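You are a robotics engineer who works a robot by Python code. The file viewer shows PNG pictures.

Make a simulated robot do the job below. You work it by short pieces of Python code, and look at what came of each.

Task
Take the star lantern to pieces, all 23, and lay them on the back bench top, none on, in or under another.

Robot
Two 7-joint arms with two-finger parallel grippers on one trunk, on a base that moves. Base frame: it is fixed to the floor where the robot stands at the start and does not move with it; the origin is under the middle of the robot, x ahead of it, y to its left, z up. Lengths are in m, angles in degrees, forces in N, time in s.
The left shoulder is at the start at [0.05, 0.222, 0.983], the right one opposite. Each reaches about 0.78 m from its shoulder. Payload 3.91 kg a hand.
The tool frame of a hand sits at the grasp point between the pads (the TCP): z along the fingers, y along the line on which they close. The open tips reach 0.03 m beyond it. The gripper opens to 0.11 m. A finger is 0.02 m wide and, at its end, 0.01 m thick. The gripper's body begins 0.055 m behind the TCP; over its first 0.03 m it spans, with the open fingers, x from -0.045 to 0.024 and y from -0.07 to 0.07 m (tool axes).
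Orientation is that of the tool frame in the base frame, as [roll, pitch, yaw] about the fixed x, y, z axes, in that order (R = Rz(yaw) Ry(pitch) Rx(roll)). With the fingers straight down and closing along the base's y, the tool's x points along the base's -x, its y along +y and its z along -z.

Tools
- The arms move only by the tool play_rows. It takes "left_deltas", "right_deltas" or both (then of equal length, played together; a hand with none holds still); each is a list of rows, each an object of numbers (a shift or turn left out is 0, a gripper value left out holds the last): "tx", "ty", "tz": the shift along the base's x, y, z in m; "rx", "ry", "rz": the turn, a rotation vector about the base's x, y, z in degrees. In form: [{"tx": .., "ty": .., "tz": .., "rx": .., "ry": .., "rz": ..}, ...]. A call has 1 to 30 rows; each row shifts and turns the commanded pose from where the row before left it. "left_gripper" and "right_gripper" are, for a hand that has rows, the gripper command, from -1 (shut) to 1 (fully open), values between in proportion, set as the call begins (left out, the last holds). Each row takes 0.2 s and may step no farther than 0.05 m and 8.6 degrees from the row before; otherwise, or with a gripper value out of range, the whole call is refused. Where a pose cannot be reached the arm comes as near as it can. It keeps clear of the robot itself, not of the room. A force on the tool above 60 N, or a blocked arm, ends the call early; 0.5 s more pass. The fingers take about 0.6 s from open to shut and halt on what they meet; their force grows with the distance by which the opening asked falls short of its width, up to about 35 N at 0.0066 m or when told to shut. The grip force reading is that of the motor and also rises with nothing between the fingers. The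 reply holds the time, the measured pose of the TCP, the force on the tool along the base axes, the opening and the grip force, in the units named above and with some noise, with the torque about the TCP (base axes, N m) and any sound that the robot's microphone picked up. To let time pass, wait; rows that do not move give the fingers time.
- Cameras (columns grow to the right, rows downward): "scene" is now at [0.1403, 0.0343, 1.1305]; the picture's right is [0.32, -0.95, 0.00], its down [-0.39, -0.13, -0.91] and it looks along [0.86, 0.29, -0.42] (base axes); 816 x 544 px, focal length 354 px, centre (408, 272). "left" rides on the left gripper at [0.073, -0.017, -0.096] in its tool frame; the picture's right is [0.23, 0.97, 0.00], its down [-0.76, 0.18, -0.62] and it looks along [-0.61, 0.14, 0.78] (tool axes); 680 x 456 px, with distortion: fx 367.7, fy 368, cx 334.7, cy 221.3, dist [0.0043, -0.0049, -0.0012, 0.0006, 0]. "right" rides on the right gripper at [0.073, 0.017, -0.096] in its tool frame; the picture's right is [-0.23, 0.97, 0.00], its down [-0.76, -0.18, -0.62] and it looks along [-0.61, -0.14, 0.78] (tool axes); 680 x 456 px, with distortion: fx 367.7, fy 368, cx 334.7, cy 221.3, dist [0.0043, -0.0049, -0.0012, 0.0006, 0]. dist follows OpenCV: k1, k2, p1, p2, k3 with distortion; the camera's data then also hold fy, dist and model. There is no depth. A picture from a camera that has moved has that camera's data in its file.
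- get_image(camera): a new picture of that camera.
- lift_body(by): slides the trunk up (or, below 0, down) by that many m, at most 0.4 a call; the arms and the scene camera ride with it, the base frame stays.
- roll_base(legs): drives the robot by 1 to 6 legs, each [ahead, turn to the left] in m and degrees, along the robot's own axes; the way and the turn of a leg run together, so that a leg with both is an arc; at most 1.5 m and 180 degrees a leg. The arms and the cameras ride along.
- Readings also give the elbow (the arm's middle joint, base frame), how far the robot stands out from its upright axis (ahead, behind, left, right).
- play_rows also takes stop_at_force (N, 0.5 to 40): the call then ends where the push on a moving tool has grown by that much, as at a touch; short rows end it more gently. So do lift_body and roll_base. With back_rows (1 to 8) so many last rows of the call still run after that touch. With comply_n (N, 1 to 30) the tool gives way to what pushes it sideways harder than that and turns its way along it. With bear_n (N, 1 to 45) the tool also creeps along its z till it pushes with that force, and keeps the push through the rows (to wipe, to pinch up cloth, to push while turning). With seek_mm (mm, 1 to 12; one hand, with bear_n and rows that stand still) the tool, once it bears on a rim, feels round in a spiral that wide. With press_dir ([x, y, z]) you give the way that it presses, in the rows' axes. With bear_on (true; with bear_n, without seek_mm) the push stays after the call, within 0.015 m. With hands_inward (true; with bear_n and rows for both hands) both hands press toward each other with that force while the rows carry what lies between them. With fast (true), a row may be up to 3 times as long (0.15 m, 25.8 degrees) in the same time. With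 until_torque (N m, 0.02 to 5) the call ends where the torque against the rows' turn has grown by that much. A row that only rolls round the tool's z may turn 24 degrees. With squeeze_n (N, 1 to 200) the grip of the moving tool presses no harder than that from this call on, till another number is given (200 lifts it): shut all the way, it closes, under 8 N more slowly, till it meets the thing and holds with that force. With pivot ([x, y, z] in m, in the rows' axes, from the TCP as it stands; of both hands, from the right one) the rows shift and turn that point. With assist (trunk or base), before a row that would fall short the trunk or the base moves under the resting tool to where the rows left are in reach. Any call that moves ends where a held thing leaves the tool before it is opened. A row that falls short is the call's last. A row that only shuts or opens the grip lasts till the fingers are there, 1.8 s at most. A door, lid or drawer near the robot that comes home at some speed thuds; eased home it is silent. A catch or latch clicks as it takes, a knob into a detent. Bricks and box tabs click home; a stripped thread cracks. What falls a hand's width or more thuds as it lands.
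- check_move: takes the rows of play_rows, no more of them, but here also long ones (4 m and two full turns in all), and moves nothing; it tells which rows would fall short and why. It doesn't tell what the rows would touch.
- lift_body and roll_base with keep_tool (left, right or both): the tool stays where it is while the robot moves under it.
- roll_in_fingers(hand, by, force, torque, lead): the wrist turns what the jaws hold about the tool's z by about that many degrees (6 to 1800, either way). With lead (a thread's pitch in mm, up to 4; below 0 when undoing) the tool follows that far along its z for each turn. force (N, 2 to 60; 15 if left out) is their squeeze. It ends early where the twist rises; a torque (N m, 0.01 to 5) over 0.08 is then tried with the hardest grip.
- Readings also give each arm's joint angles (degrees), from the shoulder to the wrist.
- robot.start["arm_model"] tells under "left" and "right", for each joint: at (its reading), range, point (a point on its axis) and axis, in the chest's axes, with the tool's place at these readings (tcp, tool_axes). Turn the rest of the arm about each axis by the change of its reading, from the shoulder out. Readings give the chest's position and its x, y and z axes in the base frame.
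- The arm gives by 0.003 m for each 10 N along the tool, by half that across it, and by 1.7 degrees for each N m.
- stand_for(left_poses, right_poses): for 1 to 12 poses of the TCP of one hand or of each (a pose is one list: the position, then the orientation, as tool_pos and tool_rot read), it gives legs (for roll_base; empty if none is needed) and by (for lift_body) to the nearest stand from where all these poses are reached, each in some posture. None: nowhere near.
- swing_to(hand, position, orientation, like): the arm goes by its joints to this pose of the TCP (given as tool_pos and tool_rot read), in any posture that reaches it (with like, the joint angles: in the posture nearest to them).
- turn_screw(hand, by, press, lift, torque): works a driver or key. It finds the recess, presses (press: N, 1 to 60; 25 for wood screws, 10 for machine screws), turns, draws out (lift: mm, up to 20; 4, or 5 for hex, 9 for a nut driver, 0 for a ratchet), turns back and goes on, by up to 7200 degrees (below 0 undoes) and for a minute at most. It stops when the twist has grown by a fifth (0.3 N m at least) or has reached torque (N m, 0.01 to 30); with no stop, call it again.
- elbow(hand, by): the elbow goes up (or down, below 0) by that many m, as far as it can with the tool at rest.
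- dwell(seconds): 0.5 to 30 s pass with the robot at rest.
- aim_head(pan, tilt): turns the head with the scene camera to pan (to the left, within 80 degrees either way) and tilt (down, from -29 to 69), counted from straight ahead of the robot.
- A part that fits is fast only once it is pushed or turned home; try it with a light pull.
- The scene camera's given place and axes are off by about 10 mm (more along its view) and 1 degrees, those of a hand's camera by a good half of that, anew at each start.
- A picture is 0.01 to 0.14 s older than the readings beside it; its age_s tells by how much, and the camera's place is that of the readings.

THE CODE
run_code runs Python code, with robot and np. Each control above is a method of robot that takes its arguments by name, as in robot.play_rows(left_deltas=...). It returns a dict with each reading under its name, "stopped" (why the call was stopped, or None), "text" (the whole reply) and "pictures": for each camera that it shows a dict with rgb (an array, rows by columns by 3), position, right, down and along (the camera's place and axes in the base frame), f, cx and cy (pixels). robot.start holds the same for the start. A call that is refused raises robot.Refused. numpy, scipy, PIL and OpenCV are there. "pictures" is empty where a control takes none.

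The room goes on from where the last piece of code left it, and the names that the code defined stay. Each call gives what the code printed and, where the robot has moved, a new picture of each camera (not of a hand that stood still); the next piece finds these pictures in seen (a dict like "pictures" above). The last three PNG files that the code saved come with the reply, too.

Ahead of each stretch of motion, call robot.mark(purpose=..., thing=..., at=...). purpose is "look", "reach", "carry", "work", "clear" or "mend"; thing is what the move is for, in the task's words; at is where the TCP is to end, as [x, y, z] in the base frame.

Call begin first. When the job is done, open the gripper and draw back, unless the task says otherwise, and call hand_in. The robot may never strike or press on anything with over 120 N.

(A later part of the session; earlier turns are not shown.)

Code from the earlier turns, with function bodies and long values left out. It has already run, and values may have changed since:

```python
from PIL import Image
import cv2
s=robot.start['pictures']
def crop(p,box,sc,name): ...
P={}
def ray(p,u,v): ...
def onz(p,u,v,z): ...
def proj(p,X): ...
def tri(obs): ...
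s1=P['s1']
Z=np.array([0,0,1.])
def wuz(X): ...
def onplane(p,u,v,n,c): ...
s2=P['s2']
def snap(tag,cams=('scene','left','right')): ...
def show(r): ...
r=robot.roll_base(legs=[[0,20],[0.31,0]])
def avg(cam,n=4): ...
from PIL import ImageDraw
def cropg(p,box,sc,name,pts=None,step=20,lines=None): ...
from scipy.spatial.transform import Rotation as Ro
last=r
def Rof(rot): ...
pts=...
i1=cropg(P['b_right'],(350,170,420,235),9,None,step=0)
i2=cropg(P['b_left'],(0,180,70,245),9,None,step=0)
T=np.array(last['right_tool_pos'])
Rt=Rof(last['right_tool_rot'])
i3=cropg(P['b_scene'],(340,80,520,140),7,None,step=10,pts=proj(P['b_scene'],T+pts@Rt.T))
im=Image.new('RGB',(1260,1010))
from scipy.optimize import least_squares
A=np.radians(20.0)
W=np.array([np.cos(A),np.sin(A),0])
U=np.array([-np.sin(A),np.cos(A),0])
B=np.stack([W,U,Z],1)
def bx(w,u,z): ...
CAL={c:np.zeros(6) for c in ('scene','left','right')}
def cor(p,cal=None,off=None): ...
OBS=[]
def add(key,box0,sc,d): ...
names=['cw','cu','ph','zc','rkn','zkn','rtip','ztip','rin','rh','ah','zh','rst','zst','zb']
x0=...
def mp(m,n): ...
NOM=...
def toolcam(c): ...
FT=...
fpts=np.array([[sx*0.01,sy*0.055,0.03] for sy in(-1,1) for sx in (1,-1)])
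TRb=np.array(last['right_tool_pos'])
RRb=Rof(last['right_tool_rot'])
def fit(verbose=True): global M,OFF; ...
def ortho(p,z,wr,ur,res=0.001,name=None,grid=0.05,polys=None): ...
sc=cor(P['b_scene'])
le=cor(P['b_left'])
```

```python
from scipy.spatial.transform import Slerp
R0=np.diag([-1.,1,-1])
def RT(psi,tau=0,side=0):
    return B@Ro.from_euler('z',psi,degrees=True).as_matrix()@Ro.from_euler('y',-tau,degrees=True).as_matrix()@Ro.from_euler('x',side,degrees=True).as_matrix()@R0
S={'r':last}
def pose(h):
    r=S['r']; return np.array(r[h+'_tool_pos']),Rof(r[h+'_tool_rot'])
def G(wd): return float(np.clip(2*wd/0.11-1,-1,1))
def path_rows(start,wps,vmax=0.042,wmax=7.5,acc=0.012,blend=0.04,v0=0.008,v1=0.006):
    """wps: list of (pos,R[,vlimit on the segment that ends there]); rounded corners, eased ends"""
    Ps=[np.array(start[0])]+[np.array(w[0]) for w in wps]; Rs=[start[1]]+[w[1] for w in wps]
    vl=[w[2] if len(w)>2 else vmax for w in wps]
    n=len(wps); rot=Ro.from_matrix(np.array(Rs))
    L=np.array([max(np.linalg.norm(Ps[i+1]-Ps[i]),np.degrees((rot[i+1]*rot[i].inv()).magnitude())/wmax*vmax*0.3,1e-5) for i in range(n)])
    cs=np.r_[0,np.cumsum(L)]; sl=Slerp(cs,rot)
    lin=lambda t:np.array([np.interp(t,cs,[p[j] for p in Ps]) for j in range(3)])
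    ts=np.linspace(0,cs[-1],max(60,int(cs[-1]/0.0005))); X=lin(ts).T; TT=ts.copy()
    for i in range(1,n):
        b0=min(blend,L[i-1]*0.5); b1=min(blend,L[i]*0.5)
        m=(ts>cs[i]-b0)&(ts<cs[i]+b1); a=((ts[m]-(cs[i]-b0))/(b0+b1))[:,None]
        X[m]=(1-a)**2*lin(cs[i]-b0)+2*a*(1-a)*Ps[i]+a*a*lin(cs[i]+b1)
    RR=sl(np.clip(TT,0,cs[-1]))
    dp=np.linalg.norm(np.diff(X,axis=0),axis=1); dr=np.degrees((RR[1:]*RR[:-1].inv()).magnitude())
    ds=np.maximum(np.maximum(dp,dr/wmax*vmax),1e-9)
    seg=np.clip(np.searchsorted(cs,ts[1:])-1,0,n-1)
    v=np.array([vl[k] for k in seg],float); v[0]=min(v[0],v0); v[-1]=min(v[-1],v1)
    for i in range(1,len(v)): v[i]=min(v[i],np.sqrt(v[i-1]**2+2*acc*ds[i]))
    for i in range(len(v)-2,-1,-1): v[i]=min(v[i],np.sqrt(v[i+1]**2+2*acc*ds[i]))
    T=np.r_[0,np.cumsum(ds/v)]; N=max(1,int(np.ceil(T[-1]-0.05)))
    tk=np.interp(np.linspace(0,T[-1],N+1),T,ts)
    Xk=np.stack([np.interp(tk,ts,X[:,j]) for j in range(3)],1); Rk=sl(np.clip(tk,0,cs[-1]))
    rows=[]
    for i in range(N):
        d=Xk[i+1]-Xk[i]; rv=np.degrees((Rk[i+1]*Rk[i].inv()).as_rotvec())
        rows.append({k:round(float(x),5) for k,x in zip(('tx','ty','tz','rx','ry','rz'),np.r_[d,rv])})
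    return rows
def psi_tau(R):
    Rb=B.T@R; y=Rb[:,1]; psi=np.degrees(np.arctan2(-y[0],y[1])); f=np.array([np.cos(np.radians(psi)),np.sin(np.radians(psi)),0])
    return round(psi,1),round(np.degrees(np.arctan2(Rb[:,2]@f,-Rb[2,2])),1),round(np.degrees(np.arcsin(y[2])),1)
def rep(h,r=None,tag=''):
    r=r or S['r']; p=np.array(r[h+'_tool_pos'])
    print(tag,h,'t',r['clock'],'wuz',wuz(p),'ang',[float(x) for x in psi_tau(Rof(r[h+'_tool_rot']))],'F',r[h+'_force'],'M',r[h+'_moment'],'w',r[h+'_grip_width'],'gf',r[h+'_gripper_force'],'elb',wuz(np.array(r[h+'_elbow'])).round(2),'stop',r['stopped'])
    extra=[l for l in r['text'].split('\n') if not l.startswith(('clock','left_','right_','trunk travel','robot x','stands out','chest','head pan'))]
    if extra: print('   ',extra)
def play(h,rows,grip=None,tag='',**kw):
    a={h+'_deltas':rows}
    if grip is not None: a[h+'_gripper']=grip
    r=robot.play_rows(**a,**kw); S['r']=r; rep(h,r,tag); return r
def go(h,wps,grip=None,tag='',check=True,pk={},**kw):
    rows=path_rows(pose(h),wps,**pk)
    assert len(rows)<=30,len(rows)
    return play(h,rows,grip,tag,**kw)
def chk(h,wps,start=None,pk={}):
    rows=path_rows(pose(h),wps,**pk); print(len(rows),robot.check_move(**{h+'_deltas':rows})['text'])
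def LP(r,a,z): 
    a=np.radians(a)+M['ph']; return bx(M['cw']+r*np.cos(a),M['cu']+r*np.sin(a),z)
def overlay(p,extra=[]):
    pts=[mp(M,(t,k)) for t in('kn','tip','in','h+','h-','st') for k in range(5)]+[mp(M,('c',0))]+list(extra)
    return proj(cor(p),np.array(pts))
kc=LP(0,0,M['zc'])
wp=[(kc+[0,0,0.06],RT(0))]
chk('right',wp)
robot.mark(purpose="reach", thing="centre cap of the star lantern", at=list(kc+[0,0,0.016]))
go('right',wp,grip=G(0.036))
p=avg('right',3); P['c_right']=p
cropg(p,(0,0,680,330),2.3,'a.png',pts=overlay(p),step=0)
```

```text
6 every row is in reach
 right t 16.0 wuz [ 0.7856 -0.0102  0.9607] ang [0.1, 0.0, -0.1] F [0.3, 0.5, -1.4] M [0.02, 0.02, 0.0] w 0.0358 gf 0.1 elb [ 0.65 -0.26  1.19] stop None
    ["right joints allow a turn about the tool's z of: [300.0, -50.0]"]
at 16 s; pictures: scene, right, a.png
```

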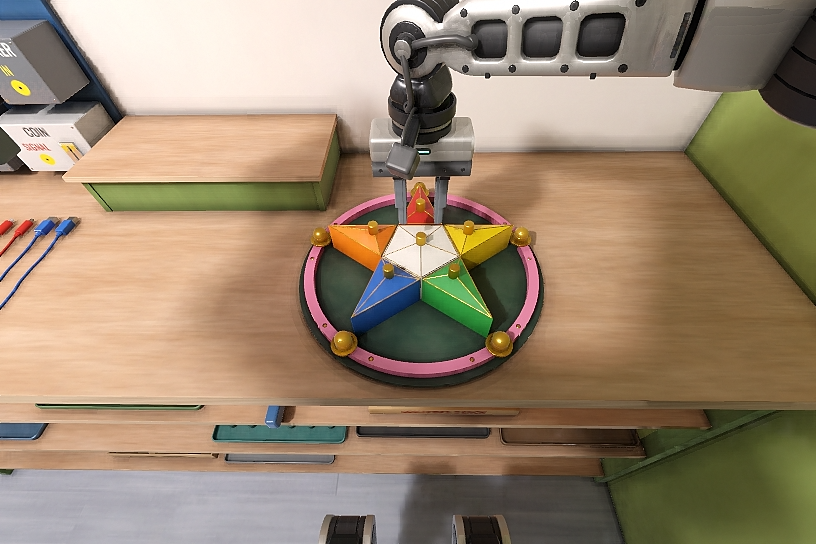

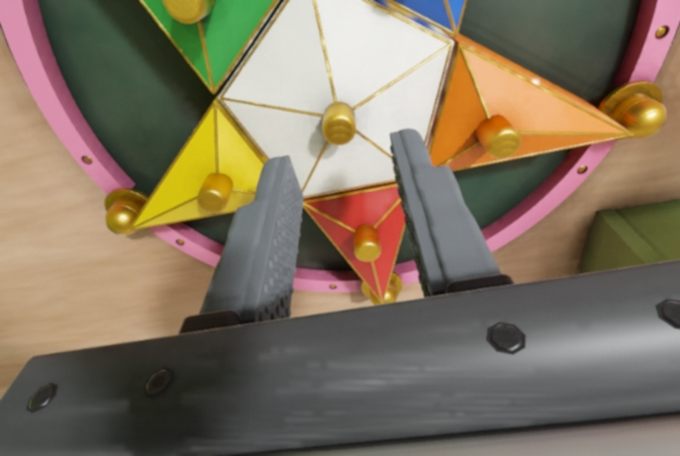

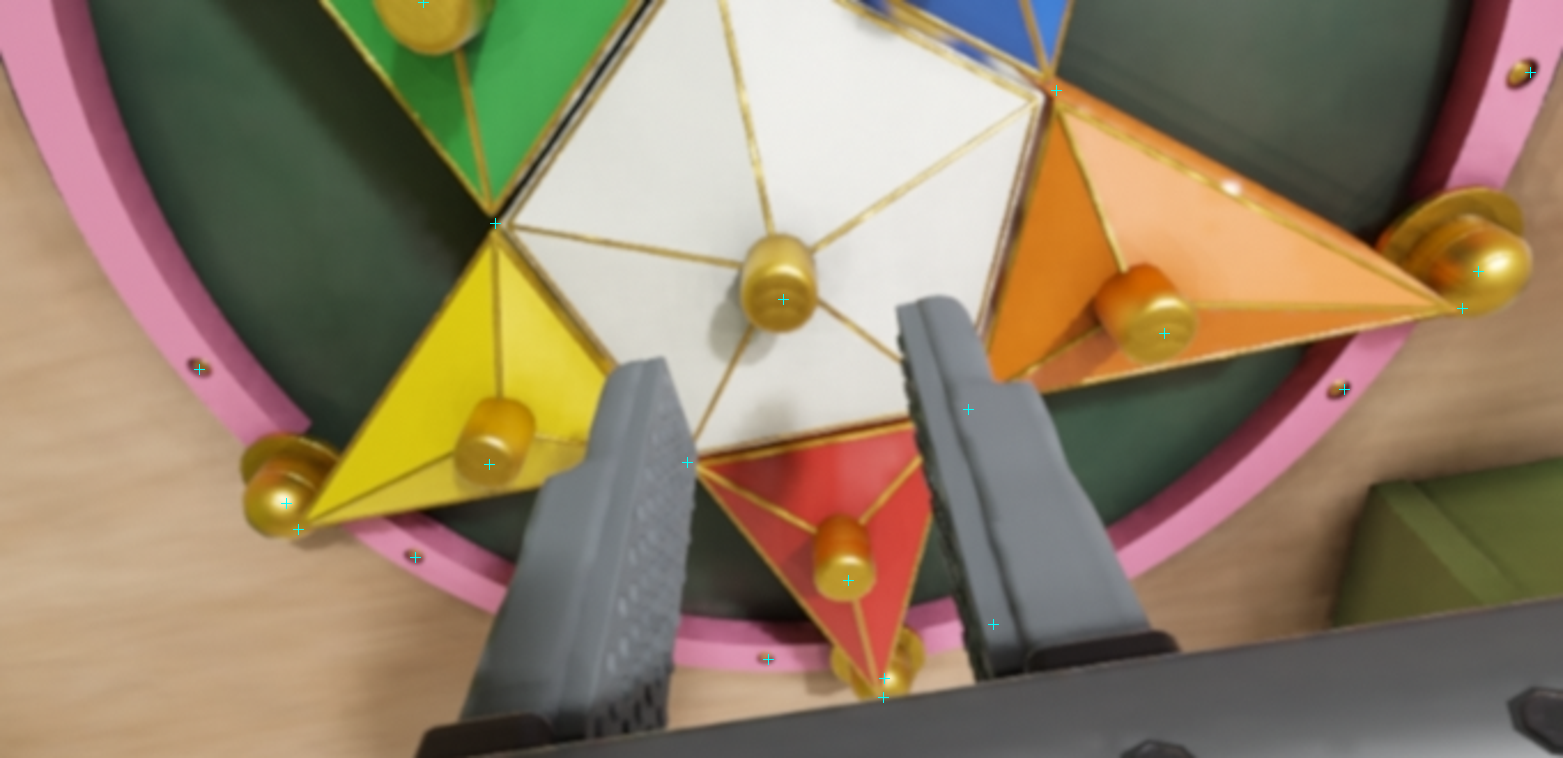

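```python
add('c_right',(0,0),2.3,{('c',0):(779,300),('kn',0):(845,577),('kn',1):(1160,328),('kn',4):(489,457),('tip',1):(1455,310),('tip',4):(304,527),('tip',0):(880,692),('in',1):(1049,83),('in',3):(498,220),('in',4):(692,459),('h+',1):(1522,73),('h-',1):(1338,390),('h-',4):(199,368),('h+',4):(414,556),('h-',0):(765,659),('st',1):(1480,268),('st',4):(282,500)})
fit()
p=P['c_right']; q=cor(p)
print('knob base (pyramid apex) z', tri([(q,779/2.3-.5,266/2.3-.5),(cor(P['b_scene']),290+656/5-.5,170+360/5-.5)]))
```

```text
{'cw': (np.float64(0.7859), np.float64(0.0009)), 'cu': (np.float64(-0.0118), np.float64(0.0007)), 'ph': (np.float64(-0.0079), np.float64(0.0032)), 'zc': (np.float64(0.8995), np.float64(0.0018)), 'rkn': (np.float64(0.074), np.float64(0.0004)), 'zkn': (np.float64(0.8995), np.float64(0.0017)), 'rtip': (np.float64(0.1515), np.float64(0.0008)), 'ztip': (np.float64(0.8741), np.float64(0.0017)), 'rin': (np.float64(0.0599), np.float64(0.0004)), 'rh': (np.float64(0.1723), np.float64(0.0008)), 'ah': (np.float64(0.2442), np.float64(0.0011)), 'zh': (np.float64(0.8366), np.float64(0.0018)), 'rst': (np.float64(0.1731), np.float64(0.0011)), 'zst': (np.float64(0.8494), np.float64(0.0021)), 'zb': (np.float64(0.8256), np.float64(0.002))}
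{'scene': array([ 0.0019,  0.0009, -0.0139, -0.0126, -0.0128,  0.0062]), 'left': array([-0.0066,  0.0052, -0.0009,  0.0037,  0.0038,  0.008 ]), 'right': array([-0.0033,  0.001 ,  0.0074,  0.0016, -0.0022,  0.0029])} 6.432972043934383e-06 -0.04998310260683379 [-0.0005  0.     -0.0003]
('0_left', np.float64(0.31), np.float64(0.5))
('0_right', np.float64(0.3), np.float64(0.5))
('a_scene', np.float64(0.31), np.float64(0.7))
('b_left', np.float64(0.46), np.float64(0.9))
('b_right', np.float64(0.68), np.float64(2.3))
('b_scene', np.float64(0.38), np.float64(2.1))
('c_right', np.float64(1.17), np.float64(3.0))
('s1', np.float64(0.28), np.float64(0.7))
('left', array([ 0.1, -0.2, -0.3,  0.8, -0.1, -0.2,  0.3, -0.1]))
('right', array([-0.2, -0.6,  0.7, -0.1, -0.2,  0.4, -0.1, -0.2]))
('sf', array([-0.2, -1.1,  1. , -0.5]))
knob base (pyramid apex) z (array([0.7416, 0.2567, 0.8866]), [array([-0.4,  0.2]), array([-0.1,  0. ])])
at 16 s; pictures: none, as the robot has not moved
```

```python
kc=LP(0,0,0.917)
go('right',[(kc,RT(0),0.02)],tag='down')
play('right',[{}],grip=-1,tag='shut',squeeze_n=20)
P['c2_right']=avg('right',2)
robot.mark(purpose="work", thing="centre cap of the star lantern", at=list(kc+[0,0,0.015]))
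play('right',[{'tz':0.003}]*5,tag='pull',stop_at_force=12)
```

```text
down right t 17.0 wuz [ 0.7862 -0.0119  0.9169] ang [0.1, 0.0, -0.1] F [0.6, -0.1, -1.0] M [0.0, 0.0, 0.01] w 0.0358 gf 0.0 elb [ 0.65 -0.26  1.17] stop None
    ["right joints allow a turn about the tool's z of: [300.0, -50.0]"]
shut right t 18.7 wuz [ 0.7868 -0.012   0.9175] ang [-0.3, -0.0, 0.3] F [-0.5, 4.0, 1.8] M [-0.05, 0.02, -0.01] w 0.0137 gf 20.7 elb [ 0.65 -0.26  1.17] stop None
    ["right joints allow a turn about the tool's z of: [300.0, -50.0]"]
pull right t 20.1 wuz [ 0.7864 -0.013   0.9319] ang [-0.3, -0.0, 0.3] F [0.0, 0.3, -0.9] M [0.02, 0.06, -0.03] w 0.0137 gf 21.1 elb [ 0.65 -0.26  1.18] stop None
    ["right joints allow a turn about the tool's z of: [300.0, -50.0]", 'heard: pop']
at 20 s; pictures: scene, right
```

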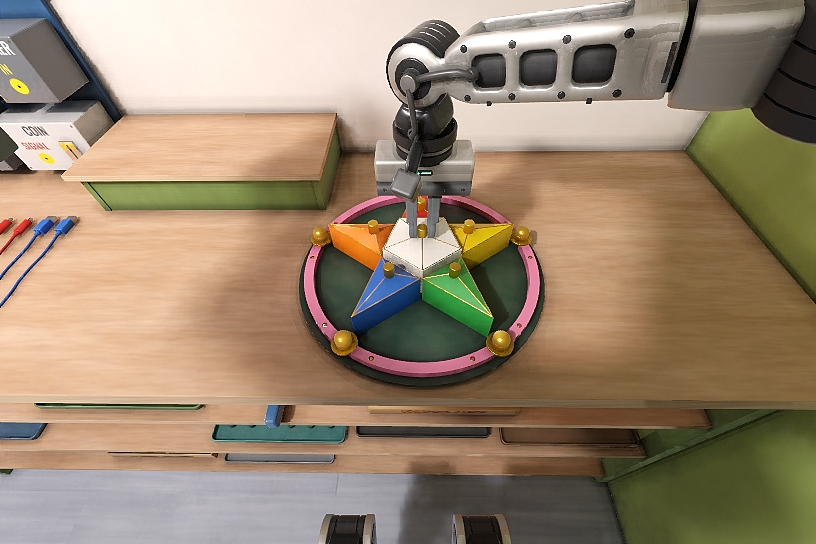

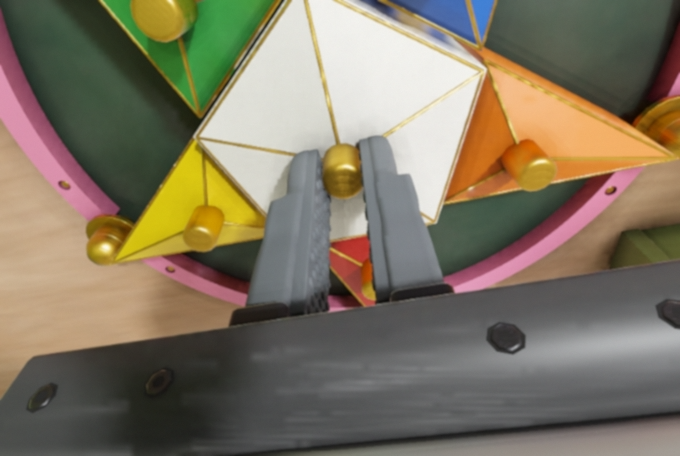

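```python
p0,Rr=pose('right')
dst=bx(0.84,-0.485,0.909)
wp=[(np.r_[p0[:2],0.975],Rr,0.025),(np.r_[p0[:2],1.02],Rr),(dst+[0,0,0.10],RT(0)),(dst+[0,0,0.025],RT(0))]
chk('right',wp)
robot.mark(purpose="carry", thing="centre cap of the star lantern", at=list(dst))
go('right',wp,tag='carry',pk=dict(blend=0.03))
p=avg('scene',4); P['d_scene']=p
cropg(p,(350,190,490,310),9,'a.png',step=0)
cropg(p,(620,150,816,320),6,'b.png',step=0)
```

```text
18 right hand would fall short: row 14, 15, 16 (row 14: joint 7 at its end (1 is at the shoulder); short by 0.006 m and 0.0 degrees; another posture of the arm reaches the last pose; with assist the robot looks for a place from which the rows are in reach)
carry right t 23.9 wuz [ 0.8346 -0.4325  1.0106] ang [0.4, 0.1, 0.1] F [0.1, 0.4, -0.5] M [-0.01, -0.03, -0.03] w 0.0137 gf 20.8 elb [ 0.55 -0.45  1.17] stop None
    ['right hand out of reach, approached as far as the arm can: row 14 (row 14: joint 7 at its end (1 is at the shoulder); short by 0.008 m and 0.0 degrees)', "right joints allow a turn about the tool's z of: [340.0, 0.0]"]
at 24 s; pictures: scene, right, a.png, b.png
```

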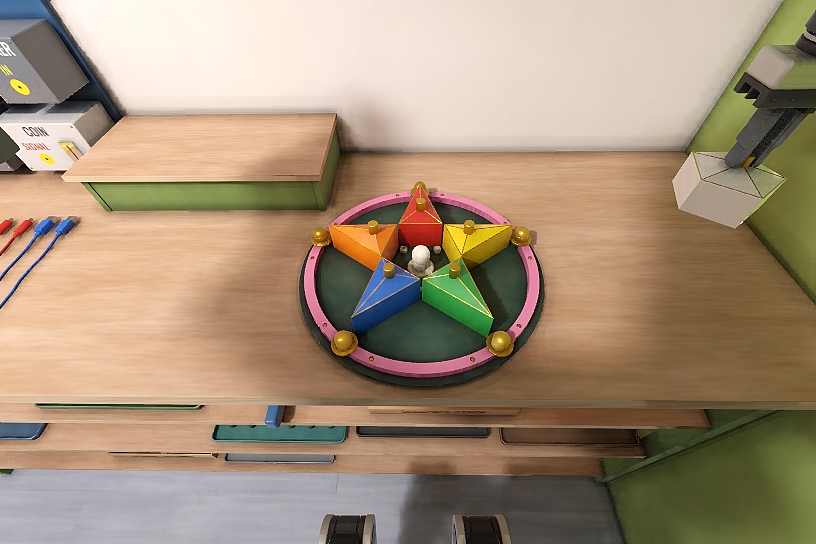

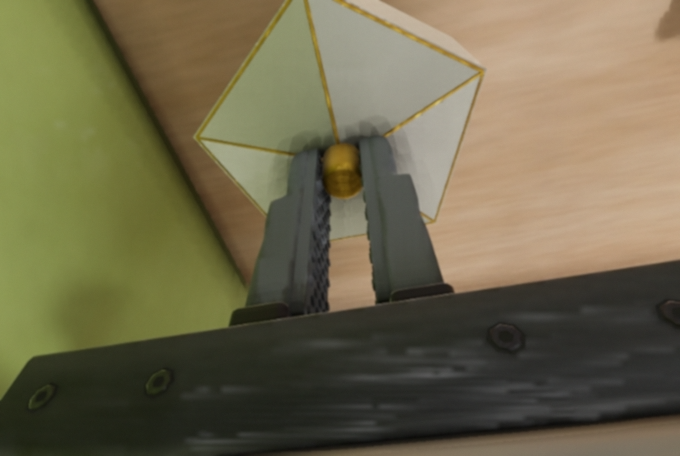

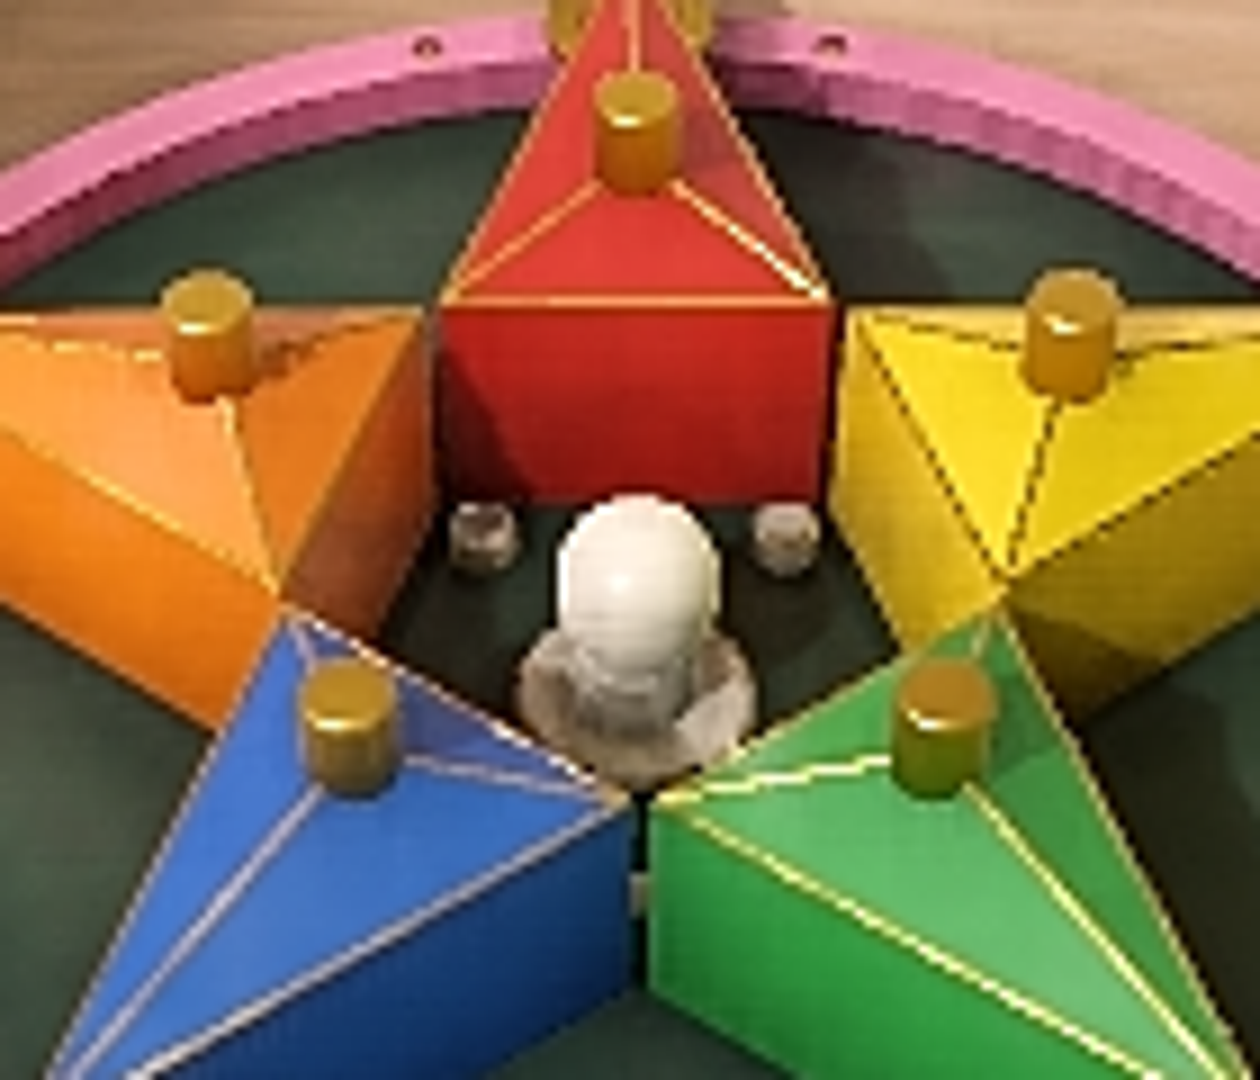

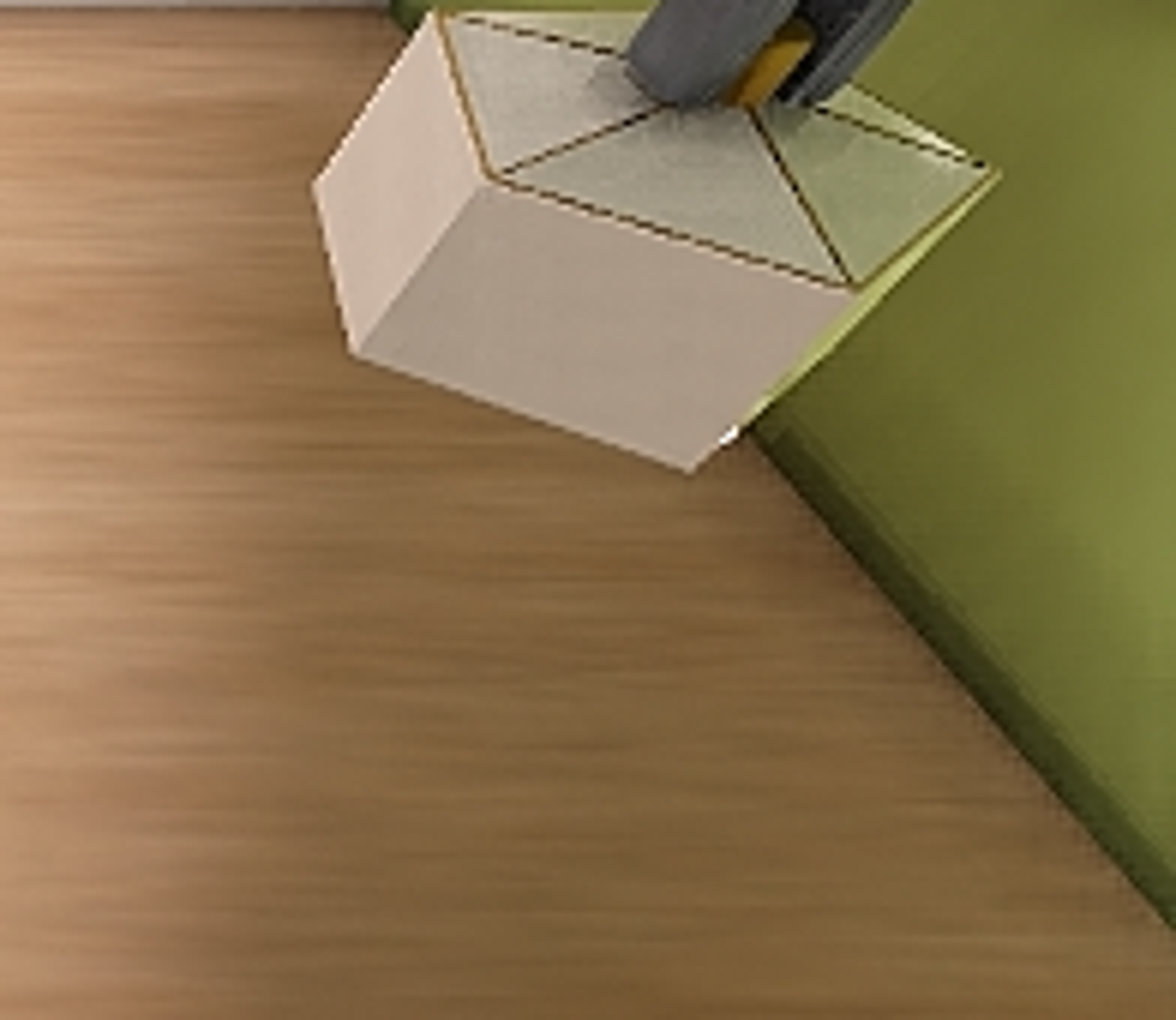

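```python
def go(h,wps,grip=None,tag='',check=True,pk={},**kw):
    rows=path_rows(pose(h),wps,**pk)
    assert len(rows)<=30,len(rows)
    if check:
        t=robot.check_move(**{h+'_deltas':rows})['text']
        assert 'every row is in reach' in t,t
    return play(h,rows,grip,tag,**kw)
def touch(h,depth=0.014,f=3.5):
    n=int(round(depth/0.002)); return play(h,[{'tz':-0.002}]*n,tag='touch',stop_at_force=f)
dst=bx(0.84,-0.47,0.909)
robot.mark(purpose="carry", thing="centre cap of the star lantern", at=list(dst))
go('right',[(dst+[0,0,0.05],RT(-30)),(dst+[0,0,0.007],RT(-30),0.025)],tag='lower')
touch('right')
print(S['r']['right_joint angles'])
```

```text
lower right t 25.9 wuz [ 0.8399 -0.4704  0.9141] ang [-30.0, -0.0, -0.3] F [-0.8, 0.3, -1.1] M [0.0, 0.0, 0.0] w 0.0137 gf 20.8 elb [ 0.55 -0.45  1.13] stop None
    ["right joints allow a turn about the tool's z of: [320.0, -20.0]"]
touch right t 27.5 wuz [ 0.8401 -0.4703  0.909 ] ang [-30.1, -0.1, -0.1] F [-0.7, -0.6, 0.1] M [0.05, -0.03, 0.01] w 0.0137 gf 20.6 elb [ 0.55 -0.44  1.12] stop stopped in row 5 (right hand): the force on the tool changed by as much as was asked; the commanded pose now lies on the row's line, as far along as the tool got
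    ["right joints allow a turn about the tool's z of: [320.0, -20.0]", "stopped in row 5 (right hand): the force on the tool changed by as much as was asked; the commanded pose now lies on the row's line, as far along as the tool got"]
[84.8, 53.0, -89.6, 52.3, -90.2, 85.2, -150.5]
at 28 s; pictures: scene, right
```

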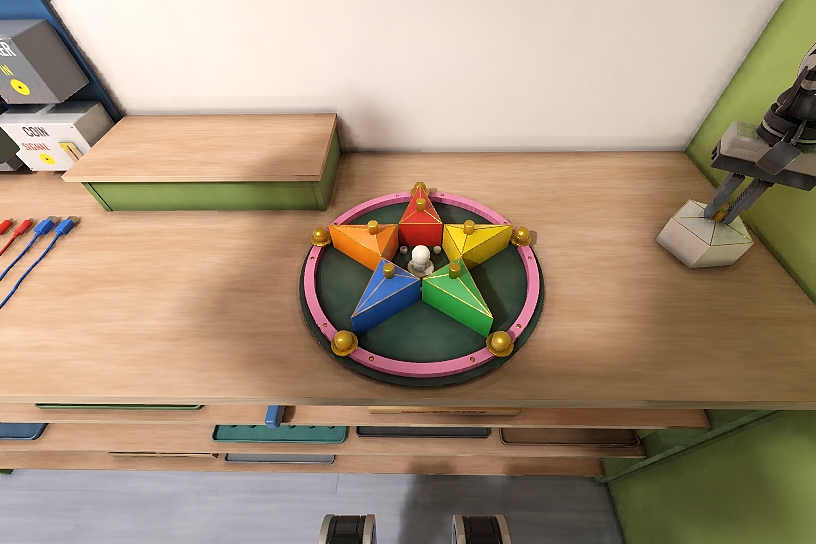

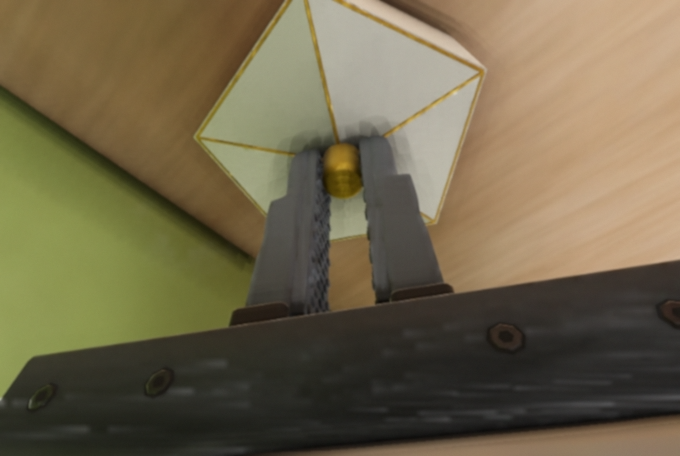

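```python
def rep(h,r=None,tag=''):
    r=r or S['r']; p=np.array(r[h+'_tool_pos'])
    heard=[l for l in r['text'].split('\n') if not l.startswith(('clock','left_','right_','trunk travel','robot x','stands out','chest','head pan','stopped in row')) and 'joints allow' not in l]
    print(tag,h[0],'t',r['clock'],wuz(p),[float(x) for x in psi_tau(Rof(r[h+'_tool_rot']))],'F',r[h+'_force'],'w',r[h+'_grip_width'],'gf',r[h+'_gripper_force'],'elb',wuz(np.array(r[h+'_elbow'])).round(2),'j567',r[h+'_joint angles'][4:],'STOP '+r['stopped'][:70] if r['stopped'] else '',heard or '')
up=lambda p,z:np.r_[p[:2],z]
def release(h,thing,wd=0.036):
    p,_=pose(h); robot.mark(purpose="clear",thing=thing,at=list(p+[0,0,0.05]))
    return play(h,[{}],grip=G(wd),tag='open')
def reach(h,thing,pos,R,wd=None,zsafe=0.975,stop_above=0.0,app=0.045):
    p,Rp=pose(h); robot.mark(purpose="reach",thing=thing,at=list(pos))
    wp=[]
    if p[2]<zsafe-0.005: wp.append((up(p,zsafe+0.01),Rp))
    wp+=[(up(pos,max(zsafe+0.01,pos[2]+app+0.02)),R)]
    if stop_above<0.02: wp+=[(pos+[0,0,0.02],R),(pos+[0,0,stop_above],R,0.018)]
    else: wp+=[(pos+[0,0,stop_above],R)]
    return go(h,wp,grip=None if wd is None else G(wd),tag='reach',pk=dict(blend=0.035))
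def shut(h,n,wmin,wmax):
    r=play(h,[{}],grip=-1,tag='shut',squeeze_n=n); assert wmin<r[h+'_grip_width']<wmax,'width'; return r
def pull(h,thing,d=0.012,f=14):
    p,_=pose(h); robot.mark(purpose="work",thing=thing,at=list(p+[0,0,d]))
    r=play(h,[{'tz':0.003}]*int(round(d/0.003)),tag='pull',stop_at_force=f); assert not r['stopped'],'pull stopped'; return r
def carry(h,thing,dst,R,zclear,ztop,gap=0.004,via=None):
    p,Rp=pose(h); robot.mark(purpose="carry",thing=thing,at=list(dst))
    wp=[(up(p,zclear),Rp,0.03),(up(p,ztop),Rp)]+(via or [])+[(up(dst,ztop-0.01),R),(dst+[0,0,0.025],R),(dst+[0,0,gap],R,0.018)]
    r=go(h,wp,tag='carry',pk=dict(blend=0.03)); assert not r['stopped'],'carry stopped'; return r
def cover(h,name,k,psi,dst_wu,dpsi):
    thing=name+' point of the star lantern'
    reach(h,thing,LP(M['rkn'],72*k,0.917),RT(psi))
    shut(h,20,0.011,0.016); z0=pose(h)[0][2]
    pull(h,thing)
    carry(h,thing,bx(*dst_wu,z0-0.0083),RT(psi+dpsi),0.975,1.02)
    touch(h,0.010)
release('right','centre cap of the star lantern')
cover('right','red',0,-15,(0.895,-0.25),0)
p=avg('scene',3); cropg(p,(350,170,490,310),8,'a.png',step=0)
```

```text
open r t 28.1 [ 0.8397 -0.4703  0.9105] [-30.1, -0.1, -0.1] F [0.1, -0.6, 0.4] w 0.0358 gf 0.1 elb [ 0.55 -0.45  1.12] j567 [-90.3, 85.1, -150.3]  
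reach r t 31.8 [ 0.8592 -0.0137  0.916 ] [-15.4, 0.2, -0.2] F [0.4, -0.1, -0.5] w 0.0358 gf 0.0 elb [ 0.66 -0.22  1.12] j567 [-93.8, 87.2, -115.5]  
shut r t 33.5 [ 0.8602 -0.0126  0.9173] [-15.4, 0.2, -0.1] F [0.2, 0.8, 2.4] w 0.0137 gf 20.7 elb [ 0.66 -0.22  1.12] j567 [-93.8, 87.2, -115.4]  
pull r t 34.7 [ 0.8592 -0.0138  0.9299] [-15.4, 0.1, 0.3] F [-0.3, -0.1, -0.2] w 0.0137 gf 20.3 elb [ 0.66 -0.22  1.13] j567 [-93.2, 88.1, -115.3]  ['heard: pop']
carry r t 37.7 [ 0.896  -0.2498  0.9119] [-14.9, 0.0, -0.2] F [-0.7, -0.3, -0.1] w 0.0137 gf 20.7 elb [ 0.63 -0.35  1.12] j567 [-93.6, 86.7, -140.5]  
touch r t 39.0 [ 0.8963 -0.2499  0.9103] [-14.9, 0.1, -0.1] F [0.8, -0.6, 1.3] w 0.0137 gf 20.4 elb [ 0.62 -0.35  1.12] j567 [-93.7, 86.4, -140.5] STOP stopped in row 4 (right hand): the force on the tool changed by as muc
at 39 s; pictures: scene, right, a.png
```

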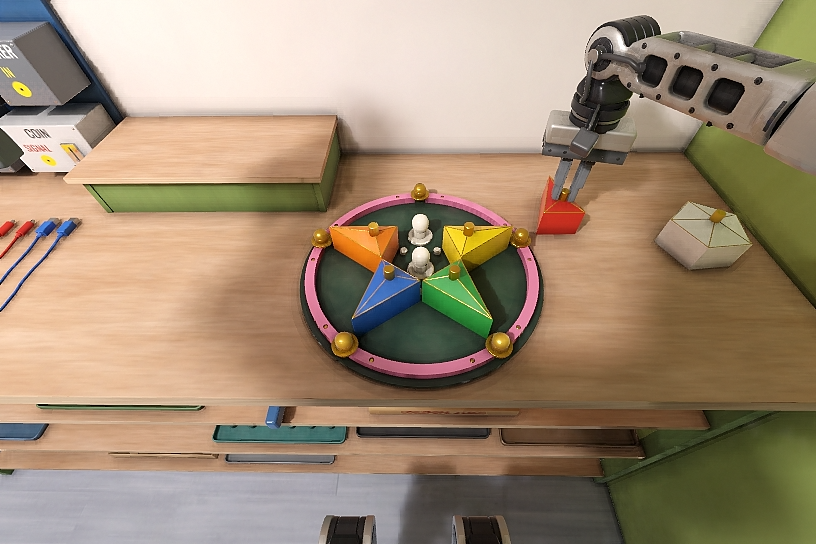

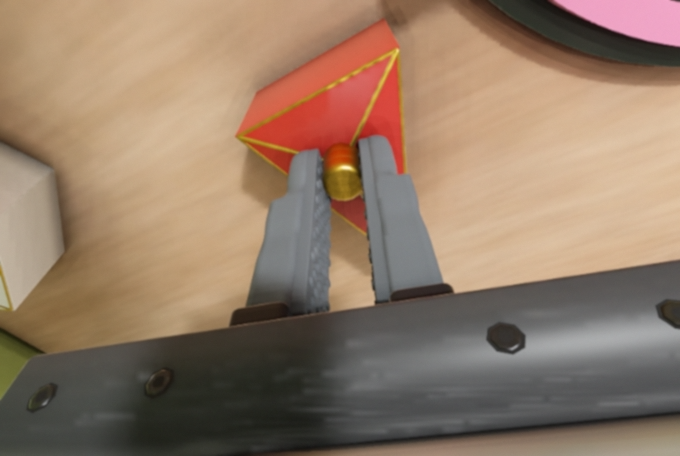

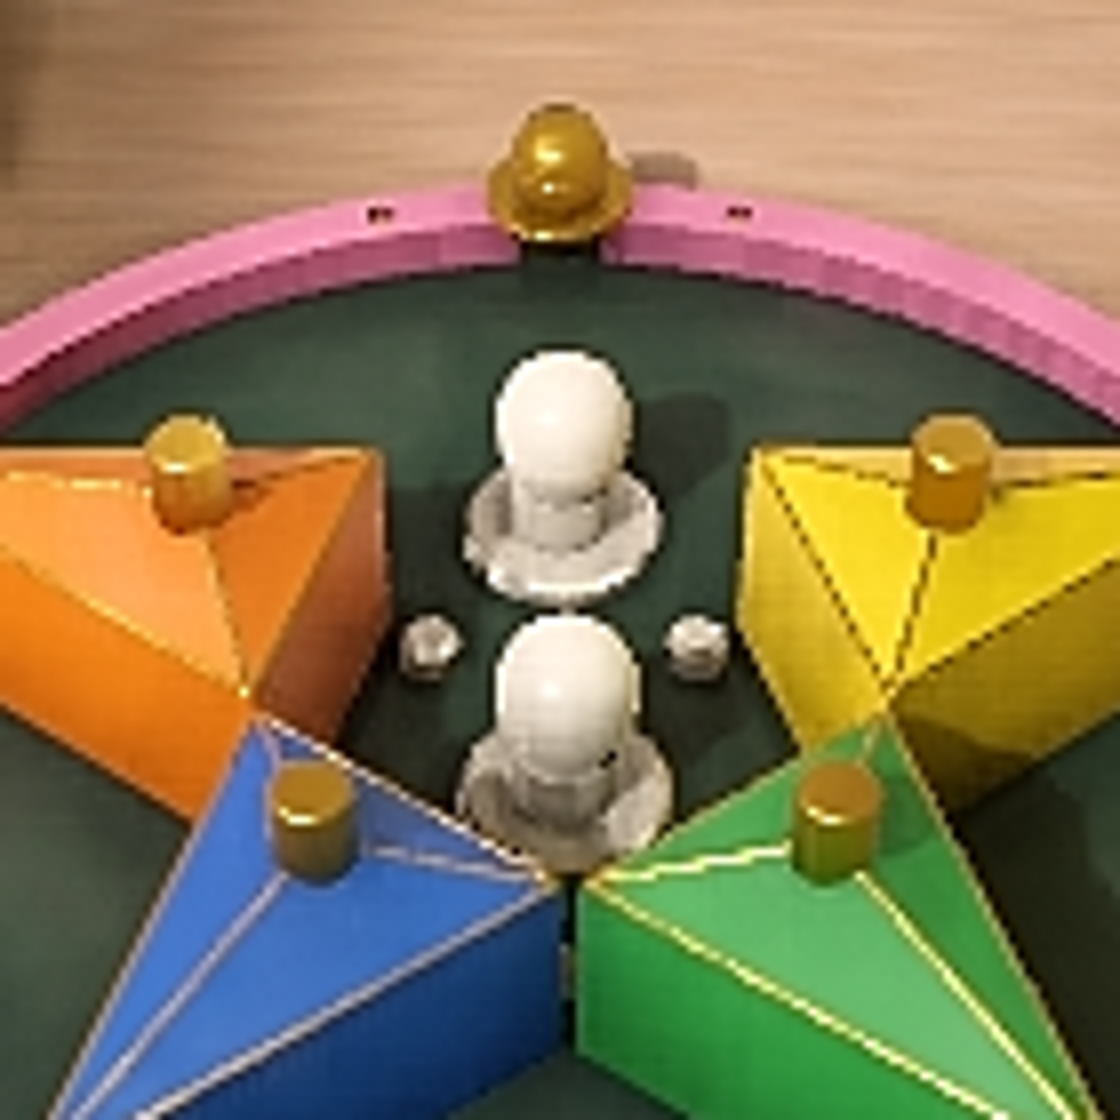

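```python
release('right','red point of the star lantern')
cover('right','yellow',4,-85,(0.885,-0.35),70)
```

```text
open r t 39.5 [ 0.8962 -0.25    0.9102] [-14.9, 0.1, -0.1] F [0.4, 0.1, 1.0] w 0.0355 gf 0.2 elb [ 0.62 -0.35  1.12] j567 [-93.7, 86.4, -140.5]  
reach r t 43.1 [ 0.8081 -0.0811  0.915 ] [-84.9, 0.0, -0.3] F [-0.7, 0.3, 0.2] w 0.0355 gf 0.0 elb [ 0.64 -0.32  1.12] j567 [-95.3, 88.5, -36.8]  
shut r t 44.3 [ 0.8047 -0.0806  0.9166] [-84.7, 0.0, -0.4] F [-2.3, -1.5, 2.8] w 0.0143 gf 18.2 elb [ 0.64 -0.32  1.12] j567 [-95.1, 88.8, -36.8]  
pull r t 45.5 [ 0.8078 -0.0816  0.9271] [-84.8, 0.0, -0.1] F [-0.2, -0.2, -0.4] w 0.0139 gf 18.4 elb [ 0.64 -0.31  1.12] j567 [-94.6, 89.6, -36.8]  ['heard: pop']
carry r t 49.3 [ 0.8841 -0.35    0.9144] [-15.3, 0.2, -0.1] F [0.9, 0.1, 0.0] w 0.0139 gf 18.1 elb [ 0.6  -0.39  1.12] j567 [-94.8, 87.3, -151.8]  
touch r t 50.8 [ 0.8849 -0.3492  0.9092] [-15.3, 0.1, -0.1] F [-0.7, 0.1, 1.2] w 0.0139 gf 18.0 elb [ 0.6  -0.39  1.12] j567 [-94.8, 86.8, -151.9] STOP stopped in row 5 (right hand): the force on the tool changed by as muc
at 51 s; pictures: scene, right
```

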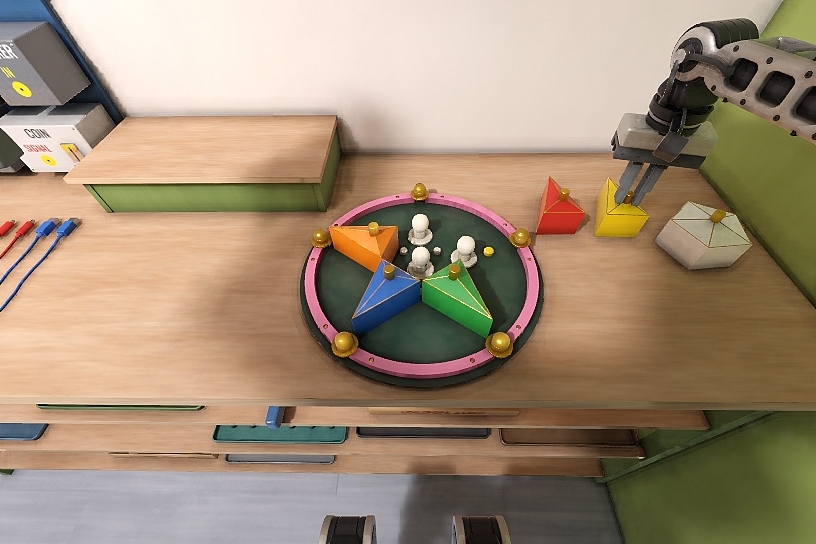

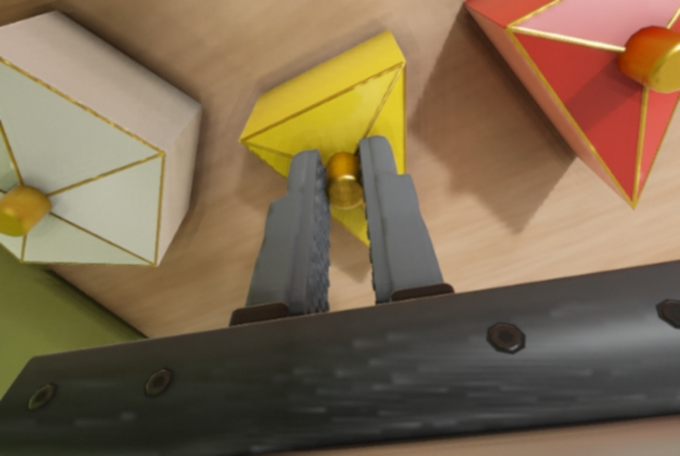

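```python
def go2(wl,wr,gl=None,gr=None,pk={},**kw):
    rl=path_rows(pose('left'),wl,**pk); rr=path_rows(pose('right'),wr,**pk)
    n=max(len(rl),len(rr)); assert n<=30
    rl+= [{}]*(n-len(rl)); rr+=[{}]*(n-len(rr))
    t=robot.check_move(left_deltas=rl,right_deltas=rr)['text']; assert 'every row is in reach' in t and 'short' not in t,t
    a=dict(left_deltas=rl,right_deltas=rr)
    if gl is not None: a['left_gripper']=G(gl)
    if gr is not None: a['right_gripper']=G(gr)
    r=robot.play_rows(**a,**kw); S['r']=r; rep('left');rep('right'); return r
release('right','yellow point of the star lantern')
pr,Rr=pose('right'); k1=LP(M['rkn'],72,0.917)
robot.mark(purpose="reach",thing="orange point of the star lantern",at=list(k1))
go2([(k1+[0,0,0.10],RT(36)),(k1+[0,0,0.04],RT(36))],[(up(pr,0.985),Rr)],gl=0.036)
p=avg('left',3); P['e_left']=p
cropg(p,(0,0,680,330),2.3,'a.png',pts=overlay(p),step=0)
```

```text
open r t 51.4 [ 0.8849 -0.3492  0.9092] [-15.3, 0.1, -0.1] F [0.1, -1.6, 0.0] w 0.0358 gf 0.1 elb [ 0.6  -0.39  1.12] j567 [-94.8, 86.8, -151.9]  
Traceback (most recent call last):
  File "code22", line 14, in <module>
    go2([(k1+[0,0,0.10],RT(36)),(k1+[0,0,0.04],RT(36))],[(up(pr,0.985),Rr)],gl=0.036)
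    ~~~^^^^^^^^^^^^^^^^^^^^^^^^^^^^^^^^^^^^^^^^^^^^^^^^^^^^^^^^^^^^^^^^^^^^^^^^^^^^^^
  File "code22", line 6, in go2
    t=robot.check_move(left_deltas=rl,right_deltas=rr)['text']; assert 'every row is in reach' in t and 'short' not in t,t
                                                                       ^^^^^^^^^^^^^^^^^^^^^^^^^^^^^^^^^^^^^^^^^^^^^^^^^
AssertionError: left hand would fall short: row 8, 9, 10, 11 (row 8: joint 1, 2 at its end (1 is at the shoulder); short by 0.005 m and 0.0 degrees; another posture of the arm reaches the last pose; with assist the robot looks for a place from which the rows are in reach)
at 51 s; pictures: scene, right
```

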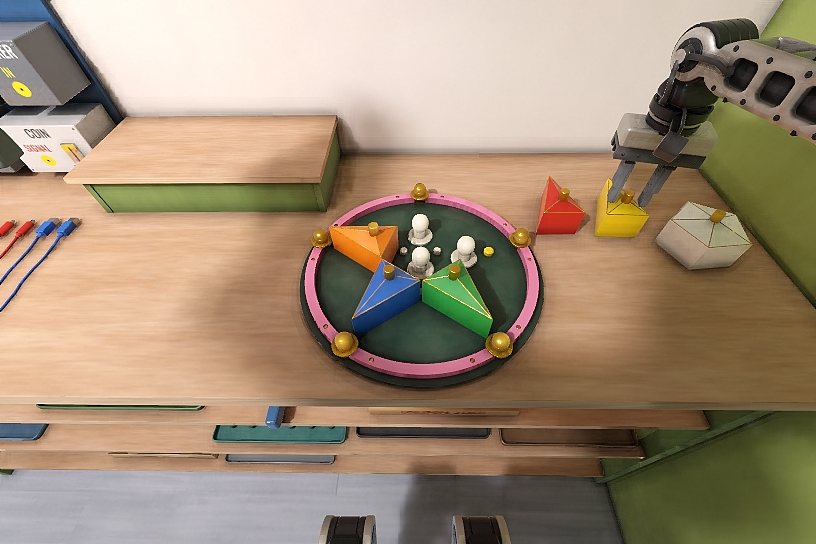

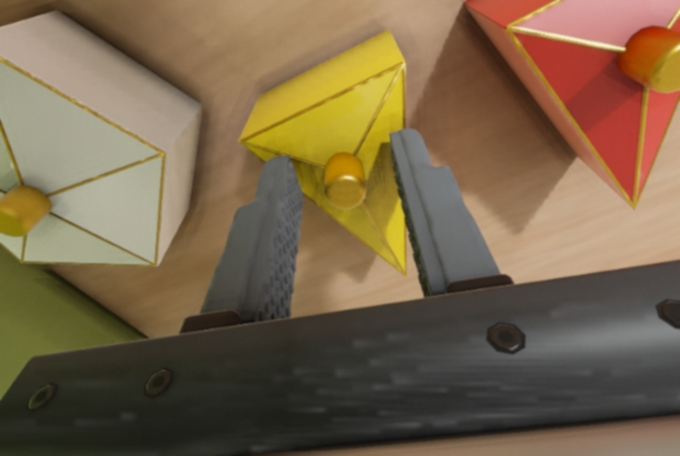

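```python
AM=robot.start['arm_model']
def fk(h,q,r=None):
    r=r or S['r']; m=AM[h]; C=np.array(r['chest axes']).T; c=np.array(r['chest position'])
    Rc=np.eye(3); t=np.zeros(3); pts=[]
    for i in range(7):
        p=np.array(m['point'][i]); a=np.array(m['axis'][i]); a=a/np.linalg.norm(a)
        pts.append(Rc@p+t)
        Ri=Ro.from_rotvec(a*np.radians(q[i]-m['at'][i])).as_matrix()
        t=Rc@(p-Ri@p)+t; Rc=Rc@Ri
    tcp=Rc@np.array(m['tcp'])+t; Rt=Rc@np.array(m['tool_axes']).T
    return c+C@tcp,C@Rt,[c+C@p for p in pts]
for h in('left','right'):
    X,Rr_,pts=fk(h,S['r'][h+'_joint angles']); print(X,pose(h)[0],psi_tau(Rr_),pts[3],S['r'][h+'_elbow'],S['r'][h+'_joint angles'])
def ik(h,pos,R,q0,ez=None):
    lo,hi=np.array(AM[h]['range']).T
    def res(q):
        X,Rt,pts=fk(h,q); o=np.r_[(X-pos)*1000,np.degrees(Ro.from_matrix(Rt@R.T).as_rotvec())*3,(q-q0)*0.003]
        return o if ez is None else np.r_[o,(pts[3][2]-ez)*100]
    so=least_squares(res,np.clip(q0,lo+1,hi-1),bounds=(lo,hi)); return so.x,np.abs(so.fun[:6]).max()
qc=np.array(S['r']['left_joint angles'])
tgt=k1+[0,0,0.11]
for q0 in ([100,25,90,70,90,-90,0],[100,25,-90,70,90,-90,0],[100,25,90,70,-90,90,0]):
    q,e=ik('left',tgt,RT(0),np.array(q0,float),ez=1.2); print(q.round(0),e.round(2),wuz(fk('left',q)[2][3]))
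```

```text
[0.489  0.5549 1.148 ] [0.4891 0.5541 1.1481] (np.float64(0.1), np.float64(-0.1), np.float64(-0.0)) [0.2028 0.5764 1.3086] [0.2032, 0.5735, 1.3068] [-4.2, 122.0, 21.9, 109.0, 125.6, -93.6, 27.6]
[ 0.9512 -0.0249  0.9103] [ 0.951  -0.0255  0.9092] (np.float64(-15.2), np.float64(0.1), np.float64(-0.1)) [ 0.6986 -0.1641  1.1177] [0.6973, -0.1606, 1.1194] [82.8, 39.3, -85.1, 52.2, -94.8, 86.8, -151.9]
[  90.  -23.  147.    2.  164. -115.   11.] 140.01 [0.6361 0.1181 1.1273]
[101.  17. -93.  76. 100. -93.  59.] 0.0 [0.6428 0.2936 1.2   ]
[  50.  -23.   -6.   82.  164.  115. -170.] 55.73 [0.5806 0.1062 0.9867]
at 51 s; pictures: none, as the robot has not moved
```

```python
tgt=k1+[0,0,0.10]
qg,e=ik('left',tgt,RT(36),np.array([101,17,-93,76,100,-93,90.]),ez=1.19); print(qg.round(0),e)
for a in np.linspace(0,1,11):
    X,Rt,pts=fk('left',qc+(qg-qc)*a); print(round(a,1),wuz(X).round(3),'z',(B.T@Rt[:,2]).round(2),'elb',wuz(pts[3]).round(2),'wr',wuz(pts[5]).round(2))
```

```text
[ 99.  17. -92.  77.  98. -93.  95.] 1.536667972834784e-05
0.0 [0.649 0.354 1.148] z [-0. -0. -1.] elb [0.39 0.47 1.31] wr [0.65 0.35 1.34]
0.1 [0.649 0.397 1.129] z [ 0.06 -0.15 -0.99] elb [0.36 0.5  1.26] wr [0.64 0.43 1.32]
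0.2 [0.655 0.418 1.095] z [ 0.09 -0.3  -0.95] elb [0.36 0.52 1.21] wr [0.64 0.48 1.28]
0.3 [0.672 0.414 1.056] z [ 0.1  -0.43 -0.9 ] elb [0.37 0.52 1.15] wr [0.65 0.5  1.23]
0.4 [0.698 0.385 1.02 ] z [ 0.07 -0.54 -0.84] elb [0.41 0.52 1.11] wr [0.69 0.49 1.18]
0.5 [0.728 0.336 0.996] z [ 0.   -0.59 -0.81] elb [0.45 0.5  1.08] wr [0.73 0.45 1.15]
0.6 [0.756 0.273 0.984] z [-0.08 -0.59 -0.8 ] elb [0.5  0.47 1.07] wr [0.77 0.39 1.14]
0.7 [0.777 0.207 0.983] z [-0.15 -0.53 -0.83] elb [0.55 0.44 1.08] wr [0.8  0.31 1.14]
0.8 [0.79  0.145 0.989] z [-0.17 -0.4  -0.9 ] elb [0.6  0.39 1.1 ] wr [0.82 0.22 1.16]
0.9 [0.799 0.094 1.   ] z [-0.13 -0.22 -0.97] elb [0.63 0.35 1.14] wr [0.82 0.14 1.18]
1.0 [0.809 0.058 1.017] z [ 0. -0. -1.] elb [0.64 0.29 1.19] wr [0.81 0.06 1.21]
at 51 s; pictures: none, as the robot has not moved
```

```python
pr,Rr=pose('right')
robot.mark(purpose="clear",thing="yellow point of the star lantern",at=list(up(pr,0.985)))
go('right',[(up(pr,0.985),Rr)],tag='up')
robot.mark(purpose="reach",thing="orange point of the star lantern",at=list(k1))
r=robot.swing_to(hand='left',position=[float(x) for x in tgt],orientation=[float(x) for x in Ro.from_matrix(RT(36)).as_euler('xyz',degrees=True)],like=[float(x) for x in qg]); S['r']=r; rep('left'); print(r['left_joint angles'])
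go('left',[(k1+[0,0,0.04],RT(36))],grip=G(0.036),tag='pre')
p=avg('left',3); P['e_left']=p
cropg(p,(0,0,680,330),2.3,'a.png',pts=overlay(p),step=0)
```

```text
up r t 52.7 [ 0.8846 -0.3499  0.9856] [-15.3, 0.2, -0.1] F [0.6, 0.6, 1.0] w 0.0358 gf 0.2 elb [ 0.6  -0.4   1.15] j567 [-93.9, 95.4, -151.4]  
 l t 56.9 [0.8105 0.0579 1.0168] [36.0, -0.1, 0.0] F [0.0, 0.5, 0.3] w 0.1101 gf 0.0 elb [0.65 0.29 1.18] j567 [97.0, -94.0, 94.9]  
[98.1, 17.6, -90.2, 76.5, 97.0, -94.0, 94.9]
pre l t 58.0 [0.8092 0.0573 0.9558] [36.1, -0.0, 0.1] F [-0.6, -0.6, 0.4] w 0.0357 gf 0.0 elb [0.65 0.3  1.15] j567 [92.2, -88.6, 95.9]
at 58 s; pictures: scene, right, left, a.png
```

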